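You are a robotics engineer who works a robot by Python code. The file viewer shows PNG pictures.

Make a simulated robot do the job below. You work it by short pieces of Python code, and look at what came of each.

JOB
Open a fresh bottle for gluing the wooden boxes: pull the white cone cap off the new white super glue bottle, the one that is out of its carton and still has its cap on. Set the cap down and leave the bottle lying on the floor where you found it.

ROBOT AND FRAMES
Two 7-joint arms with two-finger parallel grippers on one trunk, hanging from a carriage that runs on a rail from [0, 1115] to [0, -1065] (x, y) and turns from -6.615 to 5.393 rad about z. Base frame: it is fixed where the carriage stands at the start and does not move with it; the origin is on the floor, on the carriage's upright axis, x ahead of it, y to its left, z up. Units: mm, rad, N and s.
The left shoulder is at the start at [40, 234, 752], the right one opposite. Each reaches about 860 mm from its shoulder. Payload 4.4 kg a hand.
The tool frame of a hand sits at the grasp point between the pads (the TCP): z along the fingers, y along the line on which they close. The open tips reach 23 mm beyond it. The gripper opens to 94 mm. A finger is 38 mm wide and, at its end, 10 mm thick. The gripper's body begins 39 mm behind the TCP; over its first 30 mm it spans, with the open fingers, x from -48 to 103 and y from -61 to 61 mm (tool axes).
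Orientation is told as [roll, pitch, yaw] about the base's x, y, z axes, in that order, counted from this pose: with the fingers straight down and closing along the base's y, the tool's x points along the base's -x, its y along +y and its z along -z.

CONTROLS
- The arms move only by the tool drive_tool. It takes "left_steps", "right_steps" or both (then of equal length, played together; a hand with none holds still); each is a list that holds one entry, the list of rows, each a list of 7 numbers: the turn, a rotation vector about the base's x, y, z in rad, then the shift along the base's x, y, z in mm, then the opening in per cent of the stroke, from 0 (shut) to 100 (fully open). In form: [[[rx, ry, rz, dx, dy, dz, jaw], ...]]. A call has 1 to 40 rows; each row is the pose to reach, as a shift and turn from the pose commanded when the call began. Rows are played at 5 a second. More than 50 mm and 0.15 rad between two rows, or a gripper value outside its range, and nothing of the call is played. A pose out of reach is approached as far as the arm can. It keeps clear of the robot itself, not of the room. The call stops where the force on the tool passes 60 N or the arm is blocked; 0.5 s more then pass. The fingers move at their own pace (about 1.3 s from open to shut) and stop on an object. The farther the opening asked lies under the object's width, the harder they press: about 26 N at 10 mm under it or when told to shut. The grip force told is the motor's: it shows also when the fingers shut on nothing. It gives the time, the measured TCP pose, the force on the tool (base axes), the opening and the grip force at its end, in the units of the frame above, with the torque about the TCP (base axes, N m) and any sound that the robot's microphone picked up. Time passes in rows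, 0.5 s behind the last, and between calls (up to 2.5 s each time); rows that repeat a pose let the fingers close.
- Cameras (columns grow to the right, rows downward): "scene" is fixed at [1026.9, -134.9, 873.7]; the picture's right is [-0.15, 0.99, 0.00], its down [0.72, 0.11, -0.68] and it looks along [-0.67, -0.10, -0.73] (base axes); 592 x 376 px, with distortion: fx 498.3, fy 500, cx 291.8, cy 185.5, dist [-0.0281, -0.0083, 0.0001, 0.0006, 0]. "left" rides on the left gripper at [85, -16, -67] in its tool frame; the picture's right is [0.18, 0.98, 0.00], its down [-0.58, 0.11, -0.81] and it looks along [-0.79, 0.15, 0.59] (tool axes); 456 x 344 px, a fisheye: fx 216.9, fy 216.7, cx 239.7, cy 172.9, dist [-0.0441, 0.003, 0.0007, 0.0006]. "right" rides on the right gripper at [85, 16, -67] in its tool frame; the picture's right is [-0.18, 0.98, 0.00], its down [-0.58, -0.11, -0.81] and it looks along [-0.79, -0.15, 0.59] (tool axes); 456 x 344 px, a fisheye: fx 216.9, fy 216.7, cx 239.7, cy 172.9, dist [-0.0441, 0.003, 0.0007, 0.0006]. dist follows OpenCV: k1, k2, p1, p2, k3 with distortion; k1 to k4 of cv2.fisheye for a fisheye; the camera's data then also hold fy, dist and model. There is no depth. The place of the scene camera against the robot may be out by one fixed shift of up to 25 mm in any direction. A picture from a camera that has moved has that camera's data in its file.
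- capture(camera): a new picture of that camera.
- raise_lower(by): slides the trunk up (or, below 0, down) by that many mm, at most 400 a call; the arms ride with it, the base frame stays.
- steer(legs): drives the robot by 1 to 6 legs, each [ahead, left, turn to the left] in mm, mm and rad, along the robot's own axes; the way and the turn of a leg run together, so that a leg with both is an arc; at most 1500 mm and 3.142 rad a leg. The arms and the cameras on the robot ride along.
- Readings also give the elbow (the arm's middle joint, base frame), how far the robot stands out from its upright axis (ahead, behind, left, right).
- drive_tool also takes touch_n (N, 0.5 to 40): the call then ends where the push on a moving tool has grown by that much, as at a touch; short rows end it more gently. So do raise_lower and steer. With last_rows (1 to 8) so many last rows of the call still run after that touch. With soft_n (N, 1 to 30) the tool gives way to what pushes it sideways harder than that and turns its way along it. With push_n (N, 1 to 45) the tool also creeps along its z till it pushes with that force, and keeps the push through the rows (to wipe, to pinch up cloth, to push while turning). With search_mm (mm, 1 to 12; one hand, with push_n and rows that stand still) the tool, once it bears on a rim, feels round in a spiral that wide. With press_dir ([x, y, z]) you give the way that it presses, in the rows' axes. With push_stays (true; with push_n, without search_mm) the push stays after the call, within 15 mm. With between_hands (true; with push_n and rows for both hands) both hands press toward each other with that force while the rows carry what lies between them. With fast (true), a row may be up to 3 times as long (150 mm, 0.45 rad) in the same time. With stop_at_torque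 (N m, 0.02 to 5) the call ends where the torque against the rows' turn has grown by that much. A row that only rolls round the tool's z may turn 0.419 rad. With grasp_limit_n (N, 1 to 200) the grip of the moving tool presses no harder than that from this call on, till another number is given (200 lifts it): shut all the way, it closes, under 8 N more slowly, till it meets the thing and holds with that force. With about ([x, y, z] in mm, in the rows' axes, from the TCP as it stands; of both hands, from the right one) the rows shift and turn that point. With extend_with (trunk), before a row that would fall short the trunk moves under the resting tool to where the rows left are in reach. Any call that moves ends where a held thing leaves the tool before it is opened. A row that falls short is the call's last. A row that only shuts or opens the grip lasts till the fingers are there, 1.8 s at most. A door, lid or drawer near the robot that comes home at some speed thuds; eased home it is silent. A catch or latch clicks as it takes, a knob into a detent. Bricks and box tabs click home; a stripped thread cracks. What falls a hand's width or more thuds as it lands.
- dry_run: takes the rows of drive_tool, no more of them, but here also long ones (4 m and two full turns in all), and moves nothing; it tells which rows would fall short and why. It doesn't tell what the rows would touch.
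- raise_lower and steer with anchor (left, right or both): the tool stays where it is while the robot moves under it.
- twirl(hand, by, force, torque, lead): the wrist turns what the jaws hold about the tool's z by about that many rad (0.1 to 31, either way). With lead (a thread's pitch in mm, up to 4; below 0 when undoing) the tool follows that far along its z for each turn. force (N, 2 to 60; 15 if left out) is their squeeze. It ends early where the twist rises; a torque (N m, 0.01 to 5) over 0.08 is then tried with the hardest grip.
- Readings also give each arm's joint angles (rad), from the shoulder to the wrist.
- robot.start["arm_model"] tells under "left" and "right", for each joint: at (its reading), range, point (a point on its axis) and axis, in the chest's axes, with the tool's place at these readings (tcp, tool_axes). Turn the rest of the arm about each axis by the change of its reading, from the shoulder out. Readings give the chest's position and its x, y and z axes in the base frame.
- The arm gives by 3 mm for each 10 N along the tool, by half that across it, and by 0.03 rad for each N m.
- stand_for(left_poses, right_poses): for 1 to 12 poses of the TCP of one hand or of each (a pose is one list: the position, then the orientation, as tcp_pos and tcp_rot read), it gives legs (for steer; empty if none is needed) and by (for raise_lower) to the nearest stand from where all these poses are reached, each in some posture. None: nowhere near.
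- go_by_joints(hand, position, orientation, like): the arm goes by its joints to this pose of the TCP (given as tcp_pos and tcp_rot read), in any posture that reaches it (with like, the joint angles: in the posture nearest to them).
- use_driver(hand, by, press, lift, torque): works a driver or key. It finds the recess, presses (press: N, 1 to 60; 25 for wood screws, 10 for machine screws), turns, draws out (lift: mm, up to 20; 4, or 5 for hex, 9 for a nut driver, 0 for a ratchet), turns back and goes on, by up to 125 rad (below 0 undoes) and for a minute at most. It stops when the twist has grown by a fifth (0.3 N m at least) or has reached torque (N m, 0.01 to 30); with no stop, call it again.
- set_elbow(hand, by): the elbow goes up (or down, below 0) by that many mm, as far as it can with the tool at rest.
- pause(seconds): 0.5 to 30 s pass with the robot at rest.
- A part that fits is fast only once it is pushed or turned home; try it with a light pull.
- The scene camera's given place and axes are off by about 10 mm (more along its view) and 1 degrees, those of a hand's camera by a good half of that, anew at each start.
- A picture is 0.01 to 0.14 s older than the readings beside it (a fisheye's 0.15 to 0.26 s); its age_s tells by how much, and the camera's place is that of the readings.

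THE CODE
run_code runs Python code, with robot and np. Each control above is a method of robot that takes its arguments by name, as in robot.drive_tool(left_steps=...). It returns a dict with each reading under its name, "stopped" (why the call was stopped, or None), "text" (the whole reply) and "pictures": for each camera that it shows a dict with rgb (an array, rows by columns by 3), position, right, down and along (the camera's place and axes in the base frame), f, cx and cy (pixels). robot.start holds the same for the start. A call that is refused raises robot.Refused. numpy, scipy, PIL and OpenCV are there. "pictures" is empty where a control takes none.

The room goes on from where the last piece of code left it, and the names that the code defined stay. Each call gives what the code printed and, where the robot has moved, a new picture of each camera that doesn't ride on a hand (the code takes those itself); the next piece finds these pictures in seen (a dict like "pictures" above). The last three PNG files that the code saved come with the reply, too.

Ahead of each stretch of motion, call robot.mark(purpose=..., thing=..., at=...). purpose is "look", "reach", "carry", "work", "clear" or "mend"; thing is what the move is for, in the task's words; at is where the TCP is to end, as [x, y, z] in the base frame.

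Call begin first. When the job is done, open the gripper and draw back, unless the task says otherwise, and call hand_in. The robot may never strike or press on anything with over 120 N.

Request:
begin()

```text
The code runs in /workdir/runs/start0.
time_s: 0.0
left_tcp_pos: [375.2, -58.0, 281.2]
left_tcp_rot: [0.0, 0.0, -0.001]
left_wrist_force: [-0.5, -0.6, -0.5]
left_torque: [0.01, -0.02, 0.01]
left_finger_gap: 94.3
left_grasp_force: 0.0
left_joint angles: [0.222, -0.122, -0.757, 1.566, 0.066, -1.81, 0.778]
left_elbow: [142.5, 166.4, 398.7]
right_tcp_pos: [315.4, -441.9, 239.4]
right_tcp_rot: [-0.001, 0.001, -0.001]
right_wrist_force: [1.0, -1.0, 0.7]
right_torque: [-0.02, 0.01, 0.0]
right_finger_gap: 94.1
right_grasp_force: 0.0
right_joint angles: [-0.243, 0.831, -0.175, 1.778, 0.747, -1.351, 0.276]
right_elbow: [7.7, -506.0, 494.2]
trunk travel left (down, up): [-49.0, 721.0]
robot x, y, heading: [0.5, -2.7, -0.004]
stands out: [430.0, 94.0, 298.0, 586.0]
chest position: [0.2, -0.2, 751.9]
chest axes: [[1.0, 0.0, 0.0], [0.0, 1.0, 0.0], [0.0, 0.0, 1.0]]
at 0 s; pictures: scene
```

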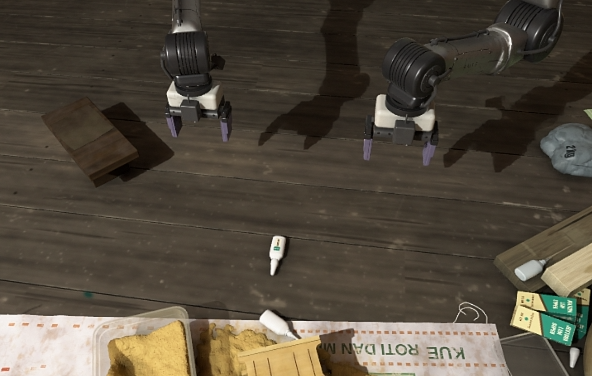

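```python
from PIL import Image
import cv2
print(robot.start.keys())
print(robot.start['arm_model'])
P={}
for c in ['scene','left','right']:
    r=robot.capture(camera=c)
    p=r['pictures'][c]; P[c]=p
    print(c,{k:v for k,v in p.items() if k!='rgb'})
    im=Image.fromarray(p['rgb']); im.resize((im.width*3,im.height*3),Image.LANCZOS).save(f'{c}.png')
```

```text
dict_keys(['stopped', 'text', 'time_s', 'left_tcp_pos', 'left_tcp_rot', 'left_wrist_force', 'left_torque', 'left_finger_gap', 'left_grasp_force', 'left_joint angles', 'left_elbow', 'right_tcp_pos', 'right_tcp_rot', 'right_wrist_force', 'right_torque', 'right_finger_gap', 'right_grasp_force', 'right_joint angles', 'right_elbow', 'trunk travel left (down, up)', 'robot x, y, heading', 'stands out', 'chest position', 'chest axes', 'pictures', 'arm_model'])
{'left': {'at': [0.22201, -0.1227, -0.75765, 1.56539, 0.0665, -1.80973, 0.77911], 'range': [[-1.15192, 2.96706], [-0.40143, 2.56563], [-2.56563, 2.56563], [0.03491, 2.51327], [-2.86234, 2.86234], [-2.00713, 2.00713], [-3.00197, 3.00197]], 'point': [[40.0, 161.4, 0.0], [40.0, 234.4, 0.0], [64.6, 220.6, -108.8], [143.4, 167.2, -355.0], [222.1, 92.4, -360.6], [375.2, -58.7, -308.2], [375.2, -58.7, -363.2]], 'axis': [[0.0, -1.0, 0.0], [0.9755, 0.0, 0.2202], [-0.2185, 0.1223, 0.9681], [-0.6899, -0.721, -0.0646], [-0.6913, 0.6827, -0.2367], [-0.7026, -0.7115, -0.0001], [-0.0001, 0.0, 1.0]], 'slides': [False, False, False, False, False, False, False], 'tcp': [375.2, -58.7, -470.2], 'tool_axes': [[-1.0, 0.0, -0.0001], [0.0, 1.0, 0.0], [0.0001, 0.0, -1.0]]}, 'right': {'at': [-0.24208, 0.83008, -0.17506, 1.77797, 0.74683, -1.35071, 0.27663], 'range': [[-1.15192, 2.96706], [-0.40143, 2.56563], [-2.56563, 2.56563], [0.03491, 2.51327], [-2.86234, 2.86234], [-2.00713, 2.00713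], [-3.00197, 3.00197]], 'point': [[40.0, -161.4, 0.0], [40.0, -234.3, 0.0], [21.8, -317.3, -73.6], [8.3, -507.1, -256.6], [107.1, -501.1, -301.7], [314.9, -442.0, -350.1], [314.9, -442.1, -405.1]], 'axis': [[0.0, -1.0, 0.0], [-0.9708, 0.0, 0.2398], [-0.1618, -0.738, -0.6551], [0.3433, -0.6645, 0.6638], [0.9387, 0.2668, -0.2184], [0.2737, -0.9618, 0.0012], [0.0002, -0.0011, -1.0]], 'slides': [False, False, False, False, False, False, False], 'tcp': [314.9, -442.2, -512.1], 'tool_axes': [[-1.0, -0.0006, -0.0002], [-0.0006, 1.0, -0.0011], [0.0002, -0.0011, -1.0]]}}
scene {'position': array([1026.9, -134.9,  873.7]), 'right': array([-0.1518,  0.9884,  0.    ]), 'down': array([ 0.7245,  0.1113, -0.6803]), 'along': array([-0.6724, -0.1033, -0.7329]), 'f': 498.3, 'cx': 291.8, 'cy': 185.5, 'fy': 500.0, 'dist': array([-0.0281, -0.0083,  0.0001,  0.0006,  0.    ]), 'model': 'radial', 'age_s': 0.041}
left {'position': array([290.4, -74. , 347.8]), 'right': array([-1.861e-01,  9.825e-01, -2.000e-04]), 'down': array([0.5803, 0.1101, 0.807 ]), 'along': array([ 0.7929,  0.15  , -0.5906]), 'f': 216.9, 'cx': 239.7, 'cy': 172.9, 'fy': 216.7, 'dist': array([-0.0441,  0.003 ,  0.0007,  0.0006]), 'model': 'fisheye', 'age_s': 0.224}
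right {'position': array([ 230.1, -426.5,  306.4]), 'right': array([ 1.841e-01,  9.829e-01, -3.000e-04]), 'down': array([ 0.5813, -0.1086,  0.8064]), 'along': array([ 0.7926, -0.1485, -0.5914]), 'f': 216.9, 'cx': 239.7, 'cy': 172.9, 'fy': 216.7, 'dist': array([-0.0441,  0.003 ,  0.0007,  0.0006]), 'model': 'fisheye', 'age_s': 0.221}
at 0 s; pictures: scene.png, left.png, right.png
```

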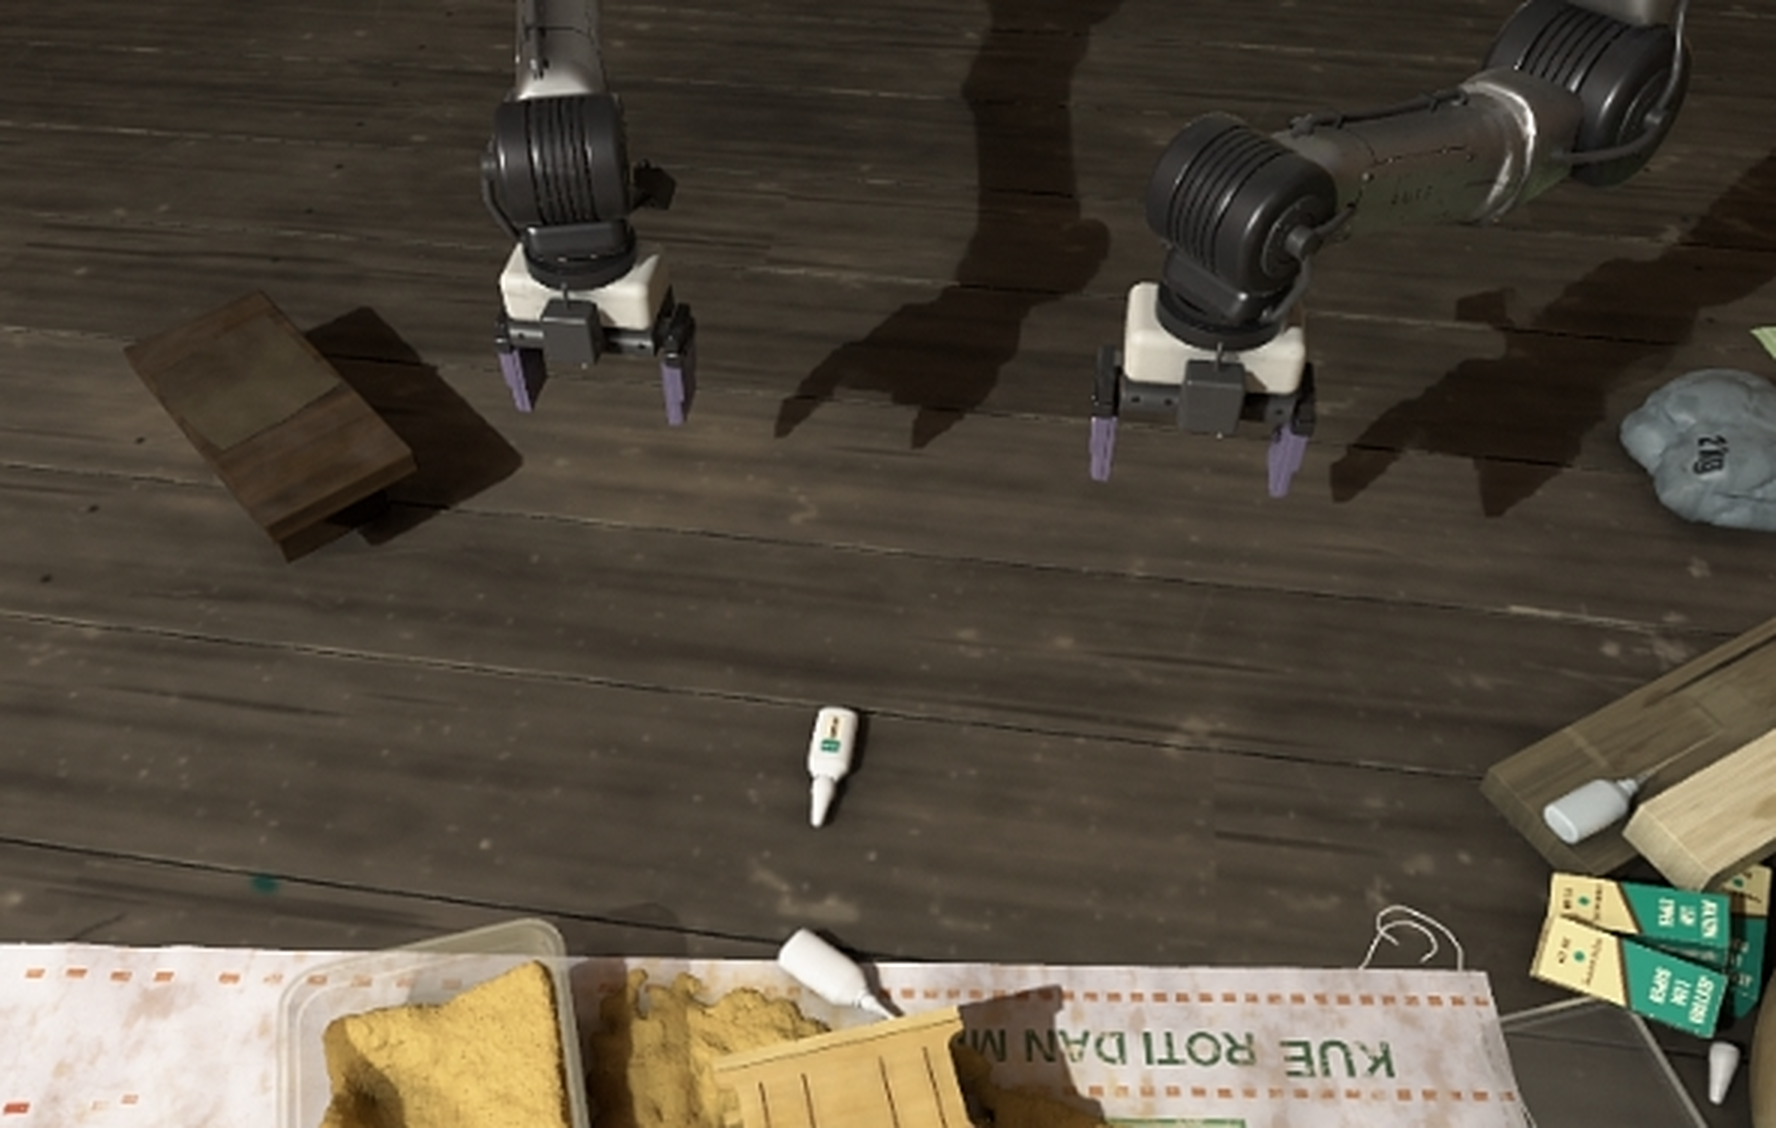

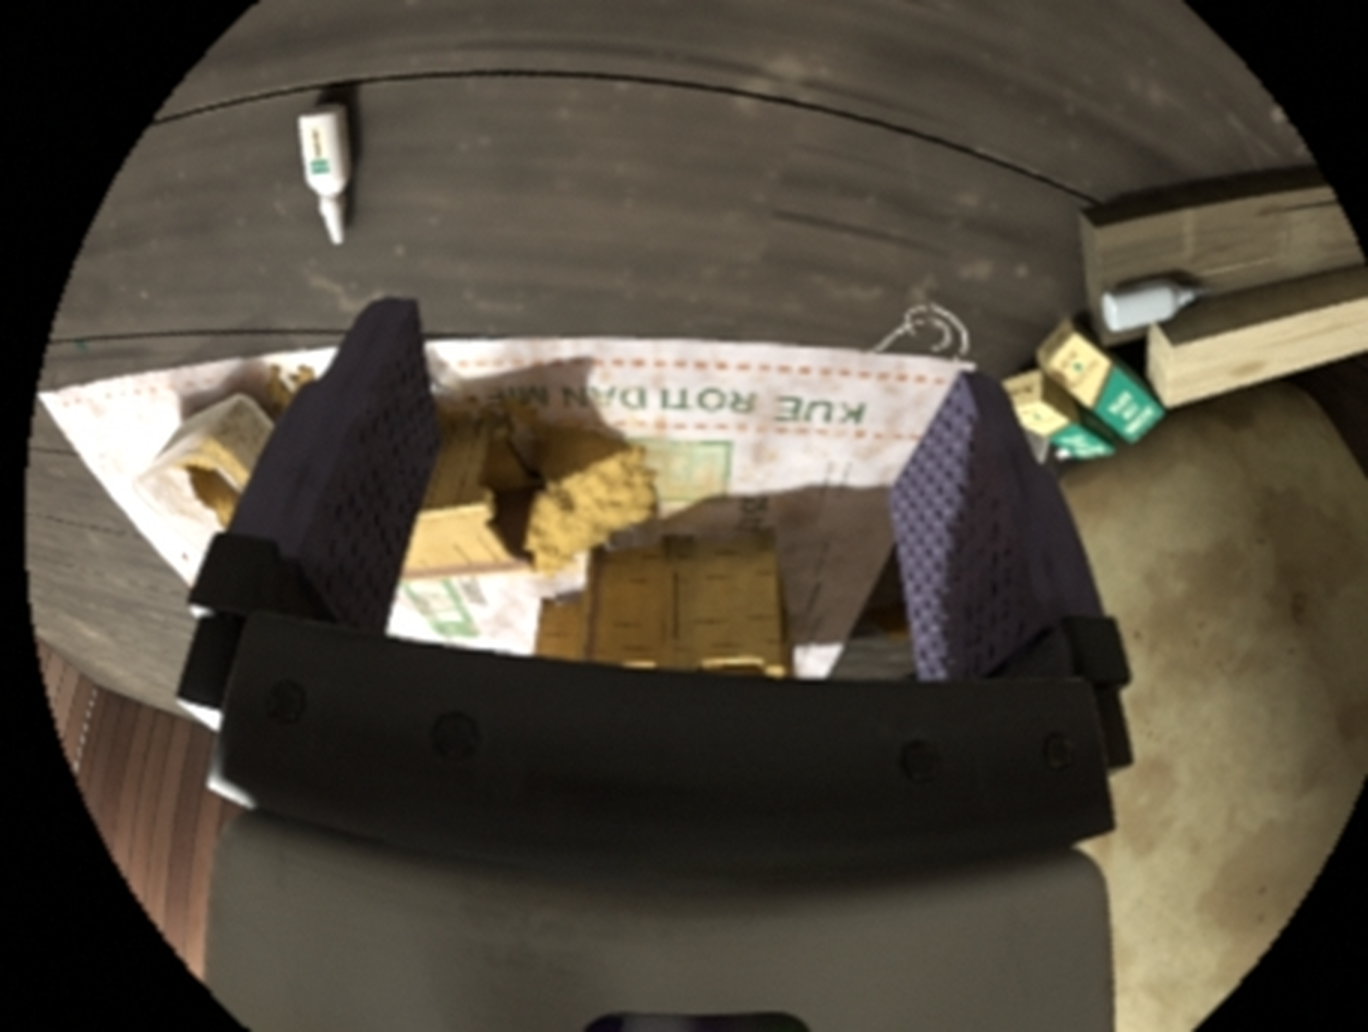

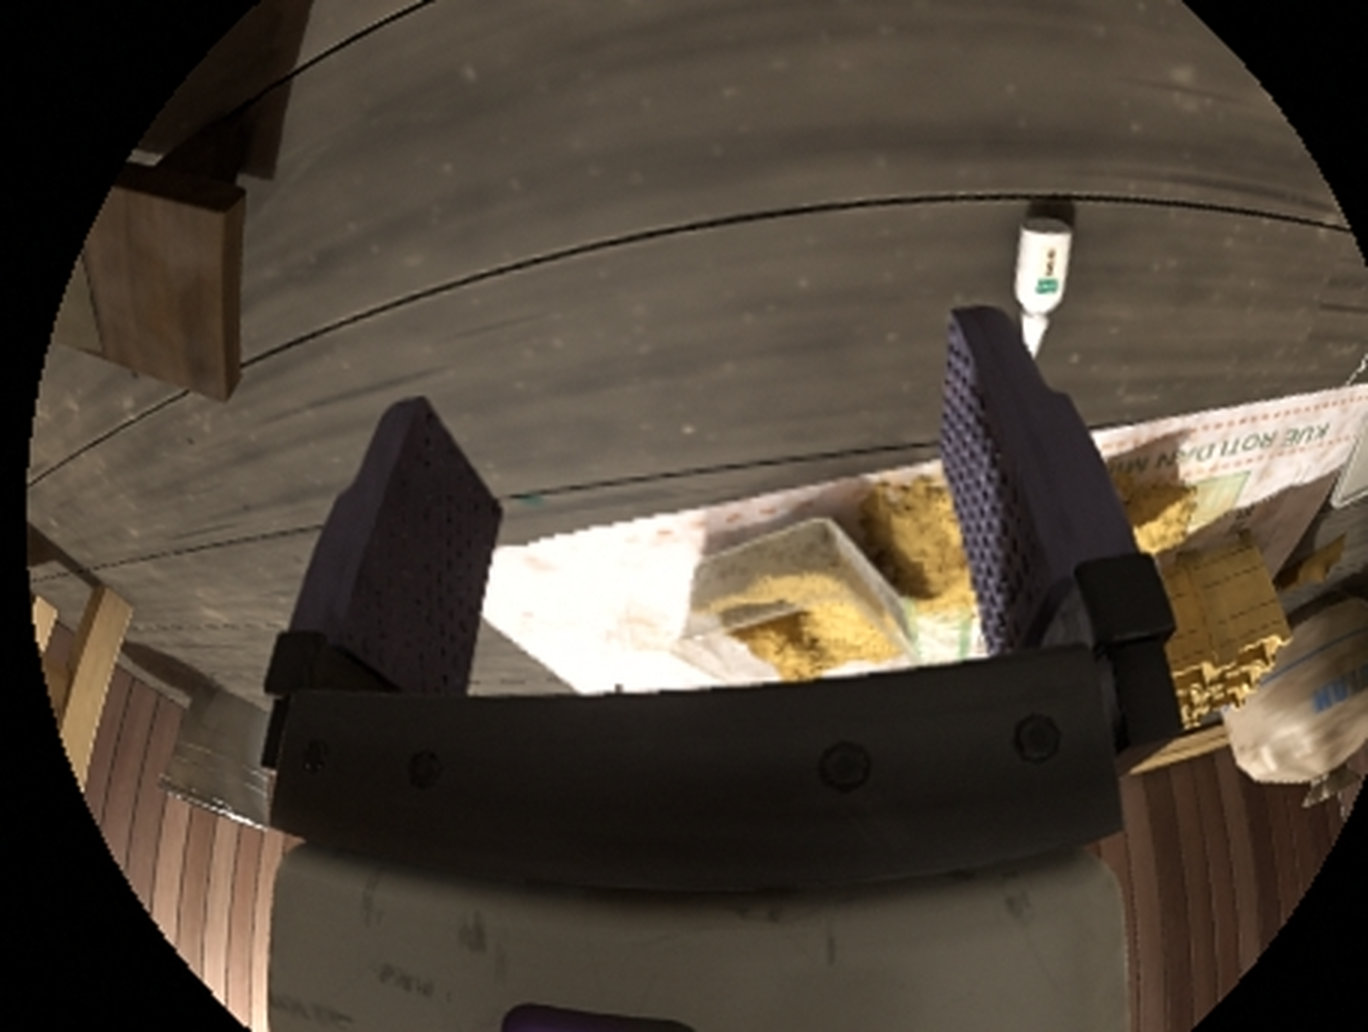

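```python
from scipy.spatial.transform import Rotation as Rot
def K(p): return np.array([[p['f'],0,p['cx']],[0,p['fy'],p['cy']],[0,0,1.]])
def ray(p,u,v):
    pt=np.array([[[u,v]]],float)
    if p['model']=='fisheye': x,y=cv2.fisheye.undistortPoints(pt,K(p),np.array(p['dist'],float))[0,0]
    else: x,y=cv2.undistortPoints(pt,K(p),np.array(p['dist'],float))[0,0]
    d=x*p['right']+y*p['down']+p['along']; return d/np.linalg.norm(d)
def onz(p,u,v,z):
    d=ray(p,u,v); return p['position']+d*(z-p['position'][2])/d[2]
def proj(p,X):
    X=np.atleast_2d(np.array(X,float))-p['position']
    c=np.stack([X@p['right'],X@p['down'],X@p['along']],1)
    if p['model']=='fisheye':
        r=np.hypot(c[:,0],c[:,1]); th=np.arctan2(r,c[:,2]); k=p['dist']
        td=th*(1+k[0]*th**2+k[1]*th**4+k[2]*th**6+k[3]*th**8)
        return np.stack([p['cx']+p['f']*td*c[:,0]/r,p['cy']+p['fy']*td*c[:,1]/r],1)
    return cv2.projectPoints(c,np.zeros(3),np.zeros(3),K(p),np.array(p['dist'],float))[0][:,0]
def tri(obs):
    A=np.zeros((3,3));b=np.zeros(3)
    for p,u,v in obs:
        d=ray(p,u,v);M=np.eye(3)-np.outer(d,d);A+=M;b+=M@p['position']
    X=np.linalg.solve(A,b)
    return X,[np.linalg.norm(np.cross(X-p['position'],ray(p,u,v))) for p,u,v in obs]
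def crop(p,u0,v0,w,h,s,name,pts=None):
    from PIL import ImageDraw
    im=Image.fromarray(p['rgb']).crop((u0,v0,u0+w,v0+h)).resize((w*s,h*s),Image.BICUBIC)
    d=ImageDraw.Draw(im)
    for u in range((u0//10+1)*10,u0+w,10):
        d.line([((u-u0+.5)*s,0),((u-u0+.5)*s,10)],fill='yellow'); d.text(((u-u0+.5)*s+2,10),str(u),fill='yellow')
    for v in range((v0//10+1)*10,v0+h,10):
        d.line([(0,(v-v0+.5)*s),(10,(v-v0+.5)*s)],fill='yellow'); d.text((12,(v-v0+.5)*s-5),str(v),fill='yellow')
    if pts is not None:
        for u,v in pts:
            x,y=(u-u0+.5)*s,(v-v0+.5)*s; d.ellipse([x-1.5,y-1.5,x+1.5,y+1.5],fill='red')
    im.save(name)
def avg(c,n=6):
    ps=[robot.capture(camera=c)['pictures'][c] for i in range(n)]
    p=dict(ps[-1]); p['rgb']=np.mean([q['rgb'] for q in ps],0).round().astype(np.uint8); return p
P={c:avg(c) for c in ['scene','left','right']}
P0=dict(P)
crop(P['scene'],245,225,60,60,14,'a.png')
crop(P['left'],78,25,60,60,14,'b.png')
crop(P['right'],318,62,60,60,14,'c.png')
```

```text
at 0 s; pictures: a.png, b.png, c.png
```

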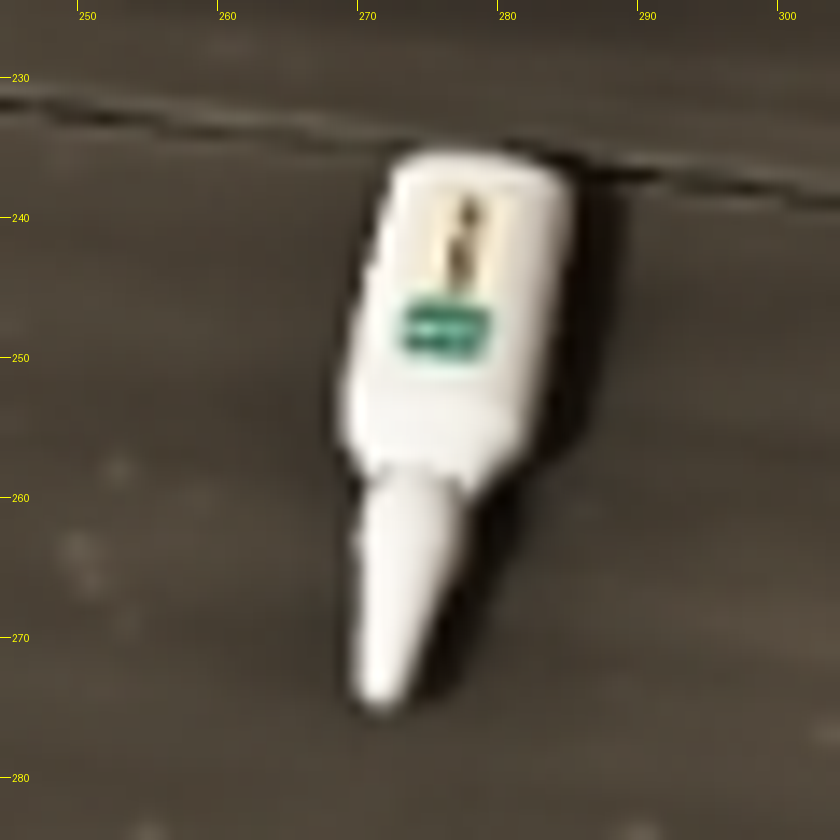

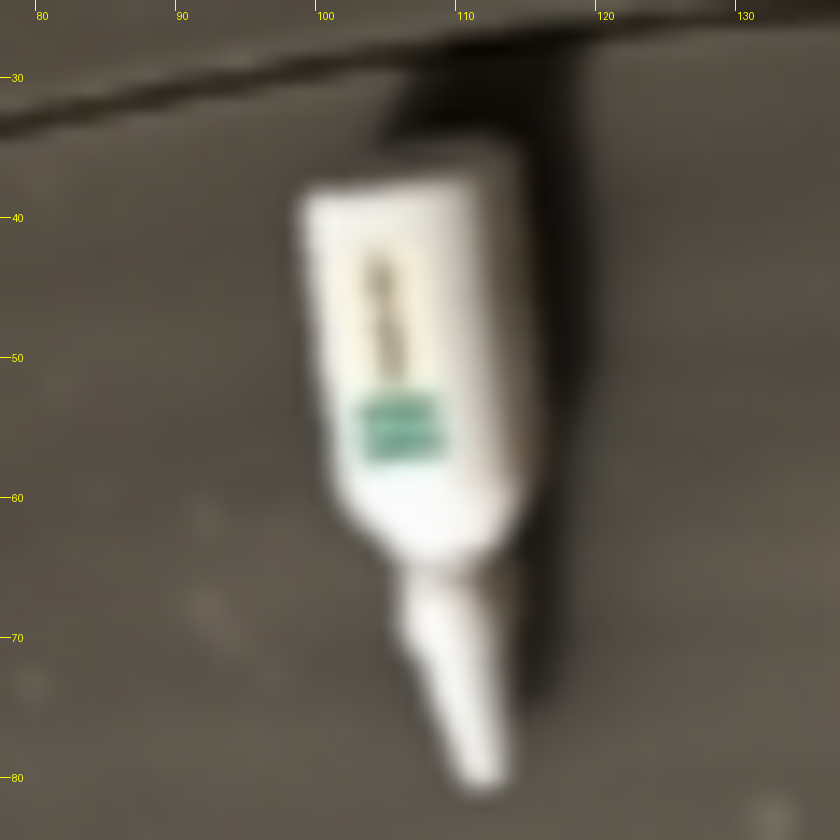

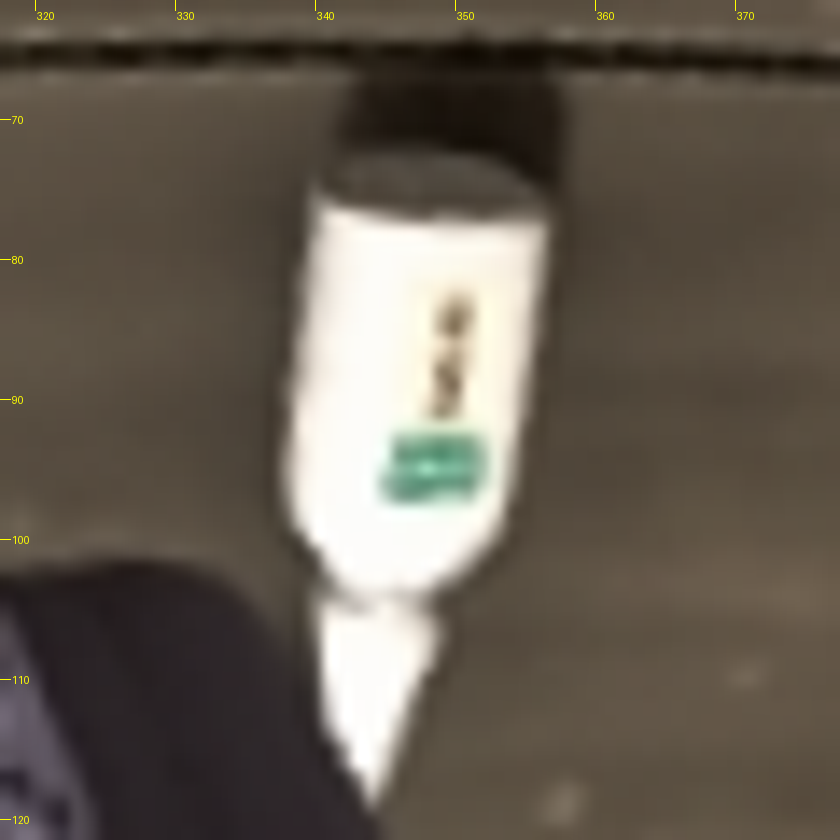

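```python
np.set_printoptions(precision=2,suppress=True)
S,L,R=P['scene'],P['left'],P['right']
print('green',tri([(S,276.3,248),(L,106,55),(R,348.5,94.9)]), tri([(L,106,55),(R,348.5,94.9)]))
print('tip',tri([(S,271.6,274),(L,112,80.3)]))
print('base',tri([(L,106.8,36.5),(R,348.3,74.7)]))
for z in (10,):
    for n,p,uv in [('S tip',S,(271.6,274)),('L tip',L,(112,80.3)),('S cap base',S,(274,260.3)),('L cap base',L,(110,65)),('R cap base',R,(344.5,103.7)),('L base',L,(106.8,36.5)),('R base',R,(348.3,74.7)),('S base',S,(278.7,238)),('S l',S,(270,247)),('S r',S,(283.6,248.5)),('S cap l',S,(270,262)),('S cap r',S,(277.7,262.5))]:
        print(n,onz(p,*uv,z))
for p,uv in [(S,(276.3,248)),(L,(106,55)),(R,(348.5,94.9))]: print(onz(p,*uv,20))
crop(S,490,230,102,146,7,'a.png')
crop(S,245,295,70,60,12,'b.png')
```

```text
green (array([ 428.54, -273.22,   24.38]), [np.float64(13.538864549393995), np.float64(6.92267627352108), np.float64(8.22722371558931)]) (array([ 429.71, -281.69,   23.41]), [np.float64(0.7334359711740468), np.float64(0.7334359711740966)])
tip (array([ 486.24, -266.57,   23.98]), [np.float64(9.188046283795721), np.float64(9.188046283795765)])
base (array([ 396.05, -281.96,   13.55]), [np.float64(1.0749731537641525), np.float64(1.0749731537640956)])
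S tip [ 482.54 -260.1    10.  ]
L tip [ 493.39 -285.32   10.  ]
S cap base [ 449.01 -261.12   10.  ]
L cap base [ 458.48 -284.54   10.  ]
R cap base [ 457.54 -280.31   10.  ]
L base [ 398.29 -284.66   10.  ]
R base [ 396.84 -280.21   10.  ]
S base [ 390.89 -261.19   10.  ]
S l [ 417.06 -275.44   10.  ]
S r [ 416.49 -246.26   10.  ]
S cap l [ 454.42 -268.57   10.  ]
S cap r [ 453.2  -252.59   10.  ]
[ 424.63 -260.3    20.  ]
[ 431.96 -284.25   20.  ]
[ 431.23 -279.98   20.  ]
at 0 s; pictures: a.png, b.png
```

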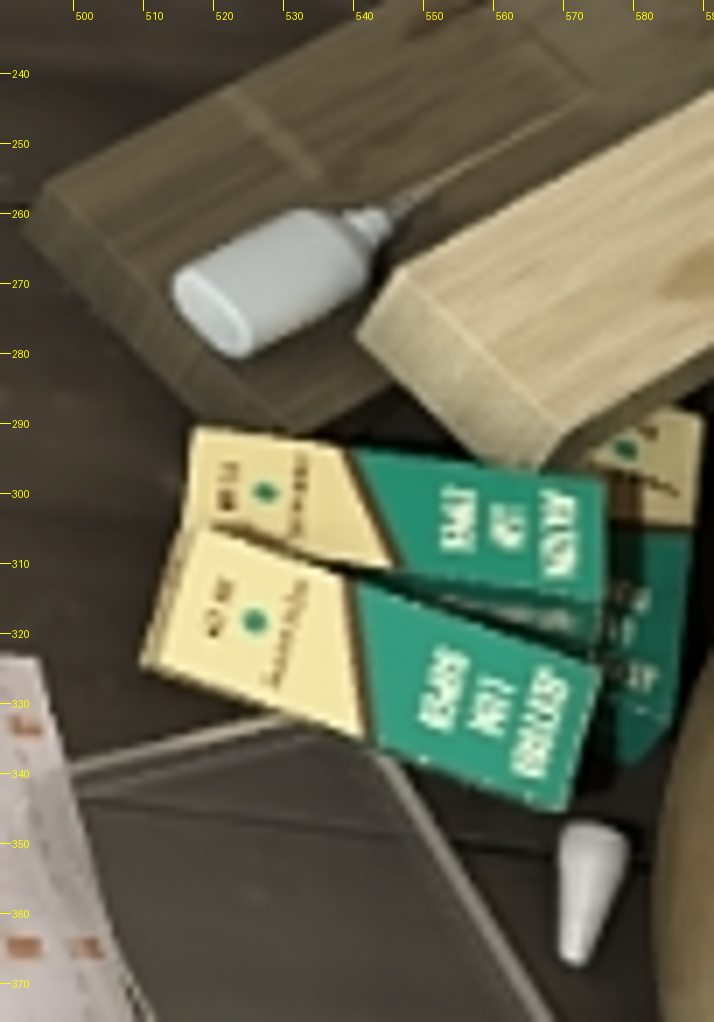

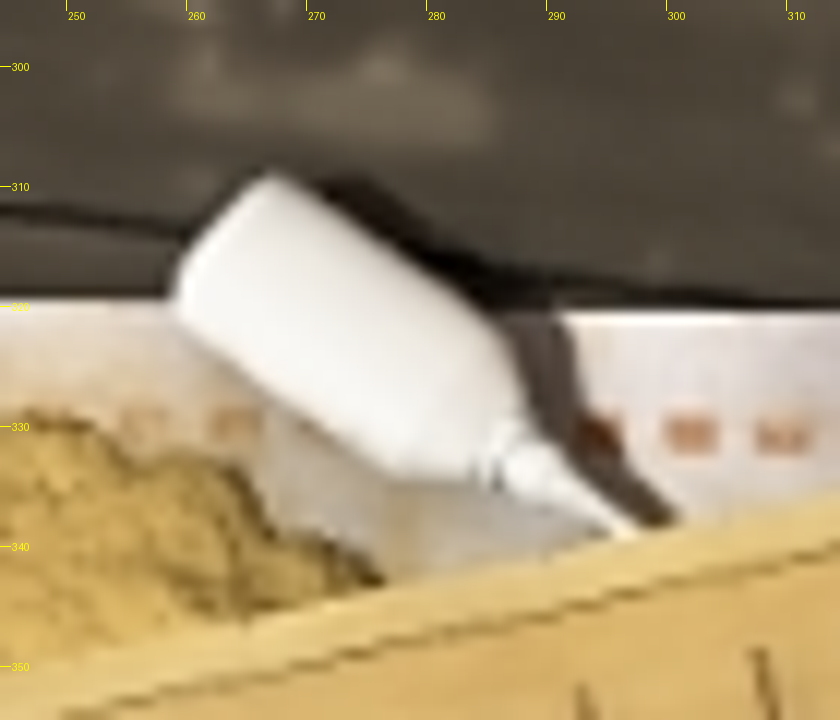

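```python
st=robot.start
r0=np.array(st['right_tcp_pos']); l0=np.array(st['left_tcp_pos'])
def row(rv,d,j): return [float(x) for x in (*rv,*d,j)]
rows=[row((0,0,0),np.array([420,-282,90])-r0,55),row((0,0,0),np.array([420,-282,25])-r0,55),row((0,0,0),np.array([420,-282,70])-r0,55),row((0,-np.pi/2,0),np.array([390,-120,180])-r0,55)]
print(robot.dry_run(right_steps=[rows[:2]])['text'])
print(robot.dry_run(right_steps=[rows])['text'])
print(robot.dry_run(left_steps=[[row((0,0,0),np.array([405,-120,300])-l0,40),row((0,0,0),np.array([405,-120,245])-l0,40)]])['text'])
for t in ([350,0,25],[350,-60,25],[380,-100,25],[300,0,25]):
    print(t,robot.dry_run(left_steps=[[row((0,0,0),np.array(t)-l0,40)]])['text'])
# finger outline
def onplane(p,u,v,n,c):
    d=ray(p,u,v); return p['position']+d*(c-p['position']@n)/(d@n)
for uv in [(425,397),(502,508),(468,690),(345,660)]:
    print(onplane(R,uv[0]/3,uv[1]/3,np.array([0,1,0.]),r0[1]-47)-r0)
for uv in [(965,372),(890,490),(920,680),(1000,660)]:
    print(onplane(L,uv[0]/3,uv[1]/3,np.array([0,1,0.]),l0[1]+47)-l0)
```

```text
every row is in reach
every row is in reach
every row is in reach
[350, 0, 25] every row is in reach
[350, -60, 25] left hand would fall short: row 1 (row 1: the arm would meet the robot's body; short by 20.0 mm and 0.0 rad; no clear posture reaches the last pose from here; with extend_with the robot looks for a place from which the rows are in reach)
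[380, -100, 25] left hand would fall short: row 1 (row 1: the arm would meet the robot's body; short by 54.0 mm and 0.0 rad; no clear posture reaches the last pose from here; with extend_with the robot looks for a place from which the rows are in reach)
[300, 0, 25] every row is in reach
[-26.41 -47.    -9.79]
[  6.35 -47.   -10.2 ]
[  7.39 -47.    29.26]
[-24.61 -47.    38.36]
[-15.67  47.   -28.01]
[ 25.22  47.   -29.74]
[26.3  47.   19.19]
[-2.12 47.   27.59]
at 0 s; pictures: scene
```

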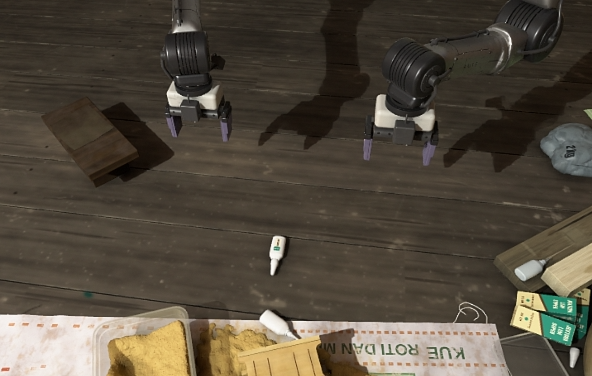

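```python
def gam(p,g=0.55):
    q=dict(p); q['rgb']=(255*(p['rgb']/255.)**g).astype(np.uint8); return q
def two(p,a,b,name):
    crop(gam(p),*a,7,'/tmp/t1.png'); crop(gam(p),*b,7,'/tmp/t2.png')
    i1,i2=Image.open('/tmp/t1.png'),Image.open('/tmp/t2.png')
    im=Image.new('RGB',(i1.width+i2.width,max(i1.height,i2.height))); im.paste(i1,(0,0)); im.paste(i2,(i1.width,0)); im.save(name)
two(L,(70,90,90,130),(285,110,90,130),'a.png')
two(R,(90,115,90,130),(300,92,90,130),'b.png')
```

```text
at 0 s; pictures: t1.png, t2.png, b.png
```

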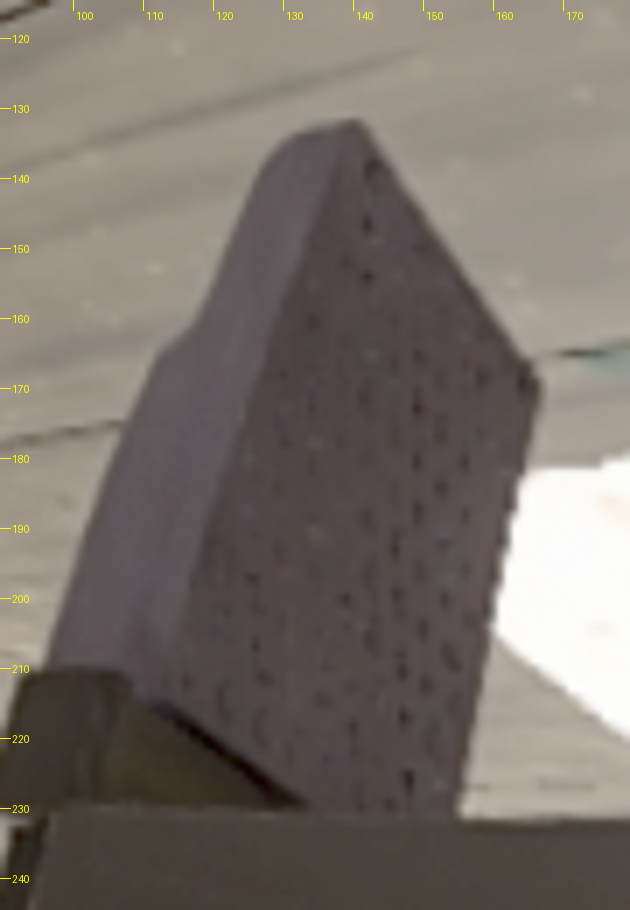

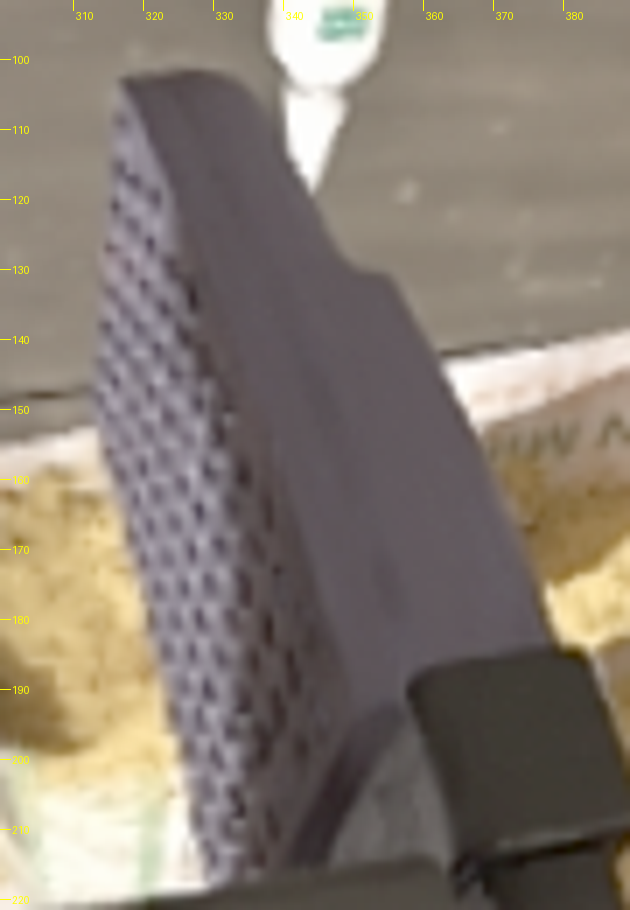

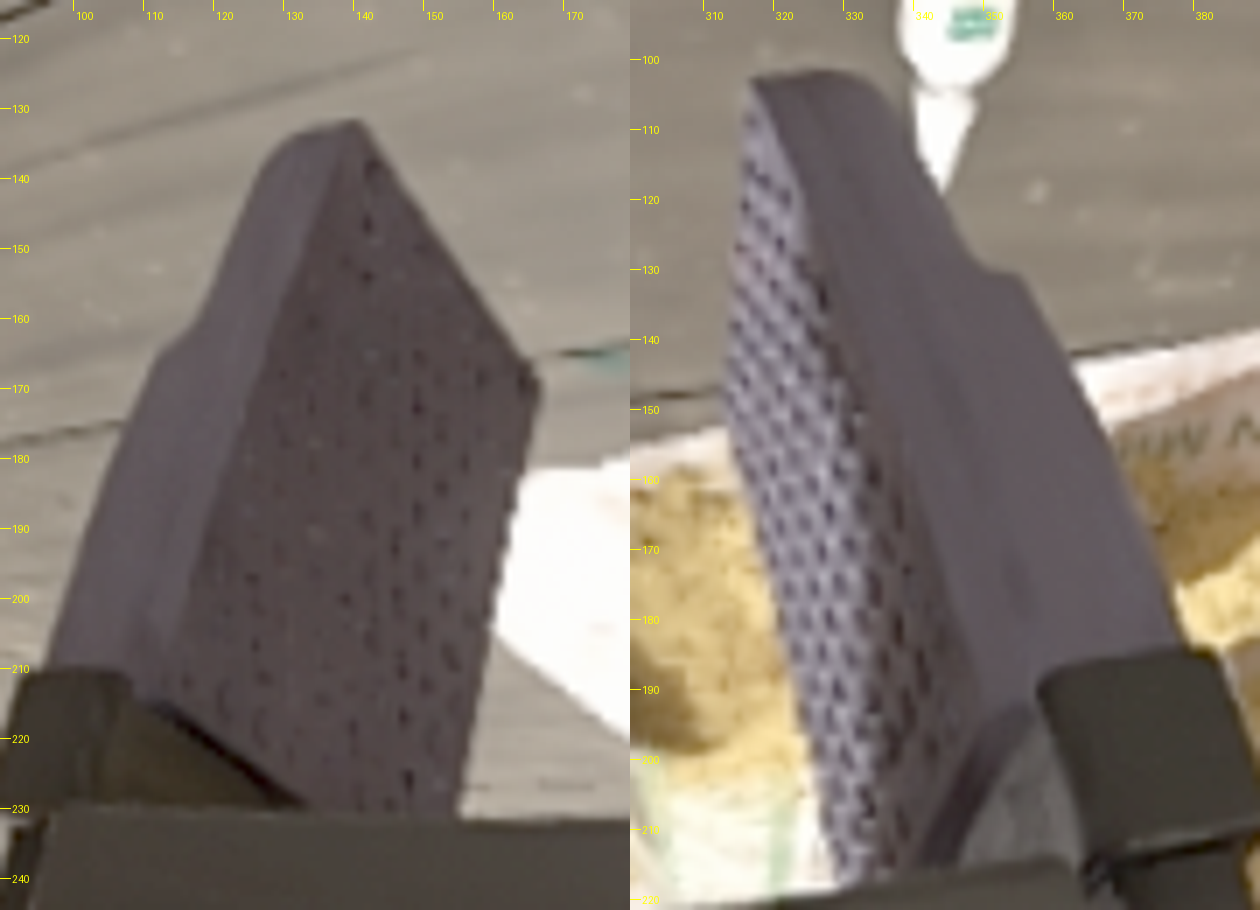

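View /workdir/runs/start0/a.png

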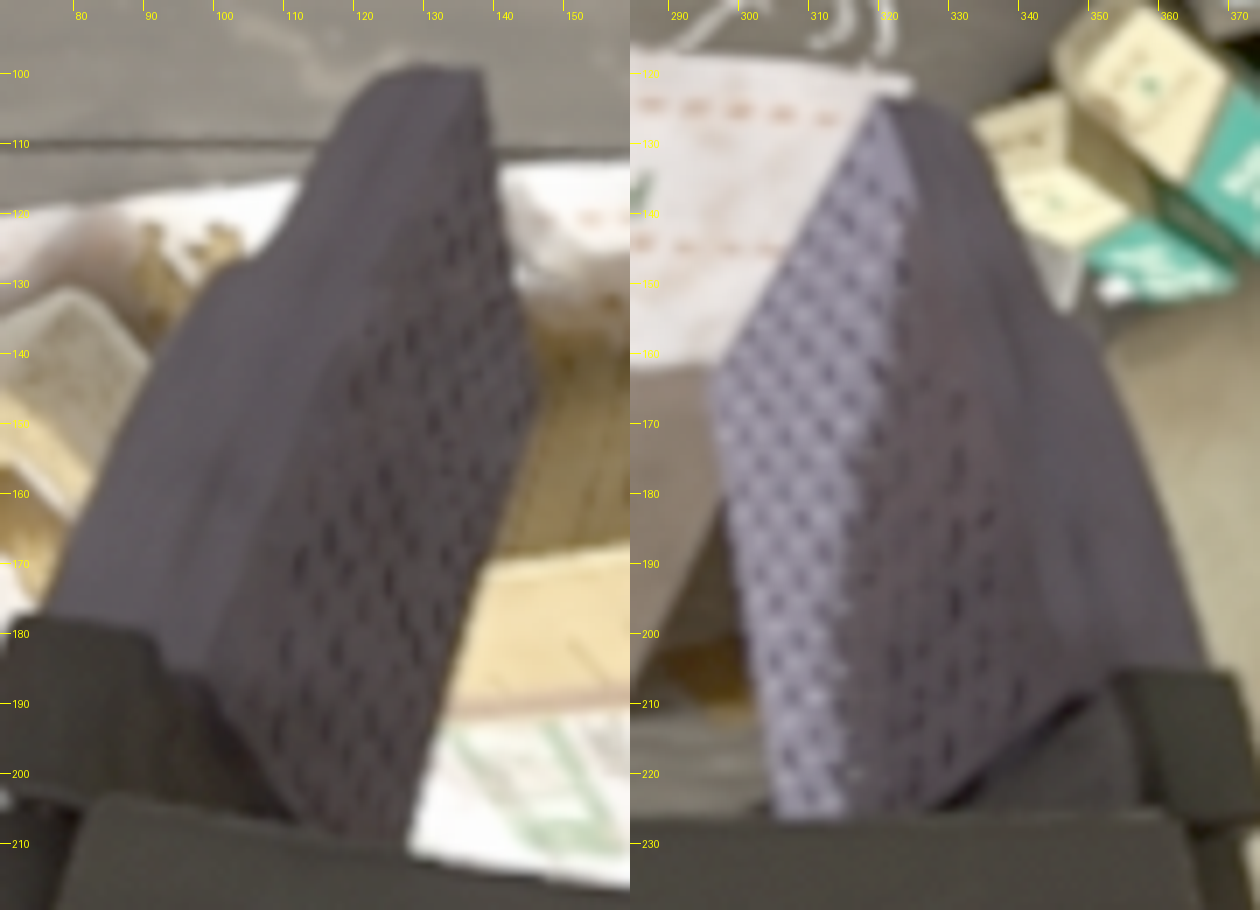

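```python
from scipy.optimize import least_squares
T0=np.diag([-1.,1,-1])
def toolR(rot): return Rot.from_euler('xyz',rot).as_matrix()@T0
def corr(p,x):
    q=dict(p); C=np.stack([p['right'],p['down'],p['along']],1)
    q['position']=p['position']+C@x[:3]; C2=C@Rot.from_rotvec(x[3:6]).as_matrix()
    q['right'],q['down'],q['along']=C2.T; return q
cor={'left':[((19,-47,23),(138.3,99.3)),((-19,-47,23),(146.8,146)),((19,47,23),(319.8,123)),((-19,47,23),(295.7,163.5))],
     'right':[((19,-47,23),(140.3,131.3)),((-19,-47,23),(167,169.3)),((19,47,23),(316.5,102.7)),((-19,47,23),(312.7,151.5))]}
CX={}
for h in ['left','right']:
    Rt=toolR(st[h+'_tcp_rot']); t=np.array(st[h+'_tcp_pos'])
    X=np.array([t+Rt@np.array(a) for a,b in cor[h]]); U=np.array([b for a,b in cor[h]])
    f=lambda x: np.r_[((proj(corr(P[h],x),X)-U)/0.7).ravel(),x[:3]/5,x[3:]/0.01]
    s=least_squares(f,np.zeros(6)); CX[h]=s.x
    print(h,(proj(P[h],X)-U).ravel(),s.x[:3],np.degrees(s.x[3:]),s.fun[:8]*.7)
Lc,Rc=corr(L,CX['left']),corr(R,CX['right'])
print('green',tri([(Lc,106,55),(Rc,348.5,94.9)]))
print('base',tri([(Lc,106.8,36.5),(Rc,348.3,74.7)]))
print('capbase',tri([(Lc,110,65),(Rc,344.5,103.7)]))
for n,p,uv in [('L tip',Lc,(112,80.3)),('L cap base',Lc,(110,65)),('R cap base',Rc,(344.5,103.7)),('L base',Lc,(106.8,36.5)),('R base',Rc,(348.3,74.7))]: print(n,onz(p,*uv,10))
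```

```text
left [18.51  0.68 14.72  2.55  6.45  2.63  5.81  1.99] [ 7.5  -2.39  7.13] [-1.15 -0.25  0.07] [ 0.31 -1.39  0.61  1.67  0.12 -0.81 -1.07  0.91]
right [13.96 -5.75 11.61 -3.9   6.73 -2.04  5.48 -2.65] [ 5.48 -4.4   5.46] [-0.58  0.28  0.35] [-0.02 -0.83  0.67  0.78  0.   -0.57 -0.54  0.8 ]
green (array([ 437.92, -273.99,   18.06]), [np.float64(1.6249966122267034), np.float64(1.6249966122267485)])
base (array([ 404.29, -274.13,    7.51]), [np.float64(2.001205256177329), np.float64(2.0012052561773035)])
capbase (array([ 464.31, -274.3 ,    8.58]), [np.float64(1.7748647050559914), np.float64(1.7748647050559354)])
L tip [ 500.52 -275.72   10.  ]
L cap base [ 465.52 -274.35   10.  ]
R cap base [ 460.98 -275.16   10.  ]
L base [ 405.51 -273.47   10.  ]
R base [ 400.58 -275.43   10.  ]
at 0 s; pictures: none, as the robot has not moved
```

```python
def ease(n): 
    t=np.arange(1,n+1)/n; return t*t*(3-2*t)
def show(r):
    print(r['text'])
    global last; last=r
robot.mark(purpose='reach',thing='new white super glue bottle',at=[423,-275,26])
d=np.array([423,-275,72])-r0
rows=[]
for s in ease(10):
    sxy=1-(1-s)**1.5
    rows.append(row((0,0,0),(d[0]*sxy,d[1]*sxy,d[2]*s),100-42*s))
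show(robot.drive_tool(right_steps=[rows]))
P1={c:avg(c) for c in ['scene','left','right']}; st1=last
crop(P1['right'],150,40,180,170,6,'a.png')
crop(P1['left'],50,0,120,100,8,'b.png')
crop(P1['scene'],220,160,120,130,8,'c.png')
```

```text
time_s: 2.4
left_tcp_pos: [375.0, -58.1, 281.2]
left_tcp_rot: [0.0, 0.0, -0.001]
left_wrist_force: [0.2, -0.1, 0.1]
left_torque: [-0.02, 0.02, 0.0]
left_finger_gap: 94.3
left_grasp_force: 0.0
left_joint angles: [0.222, -0.122, -0.757, 1.566, 0.066, -1.81, 0.778]
left_elbow: [142.5, 166.4, 398.7]
right_tcp_pos: [423.2, -275.0, 71.9]
right_tcp_rot: [0.004, 0.005, 0.002]
right_wrist_force: [-0.9, -1.2, 0.0]
right_torque: [-0.01, -0.01, -0.01]
right_finger_gap: 56.0
right_grasp_force: 0.1
right_joint angles: [0.237, 0.305, -0.501, 0.995, 0.431, -1.108, 0.246]
right_elbow: [152.0, -335.1, 408.1]
right joints allow a turn about the tool's z of: [3.316, -3.665]
trunk travel left (down, up): [-49.0, 721.0]
robot x, y, heading: [0.5, -2.7, -0.004]
stands out: [473.0, 94.0, 298.0, 408.0]
chest position: [0.1, -0.3, 751.9]
chest axes: [[1.0, 0.0, -0.0001], [0.0, 1.0, 0.0], [0.0001, 0.0, 1.0]]
at 2 s; pictures: scene, a.png, b.png, c.png
```

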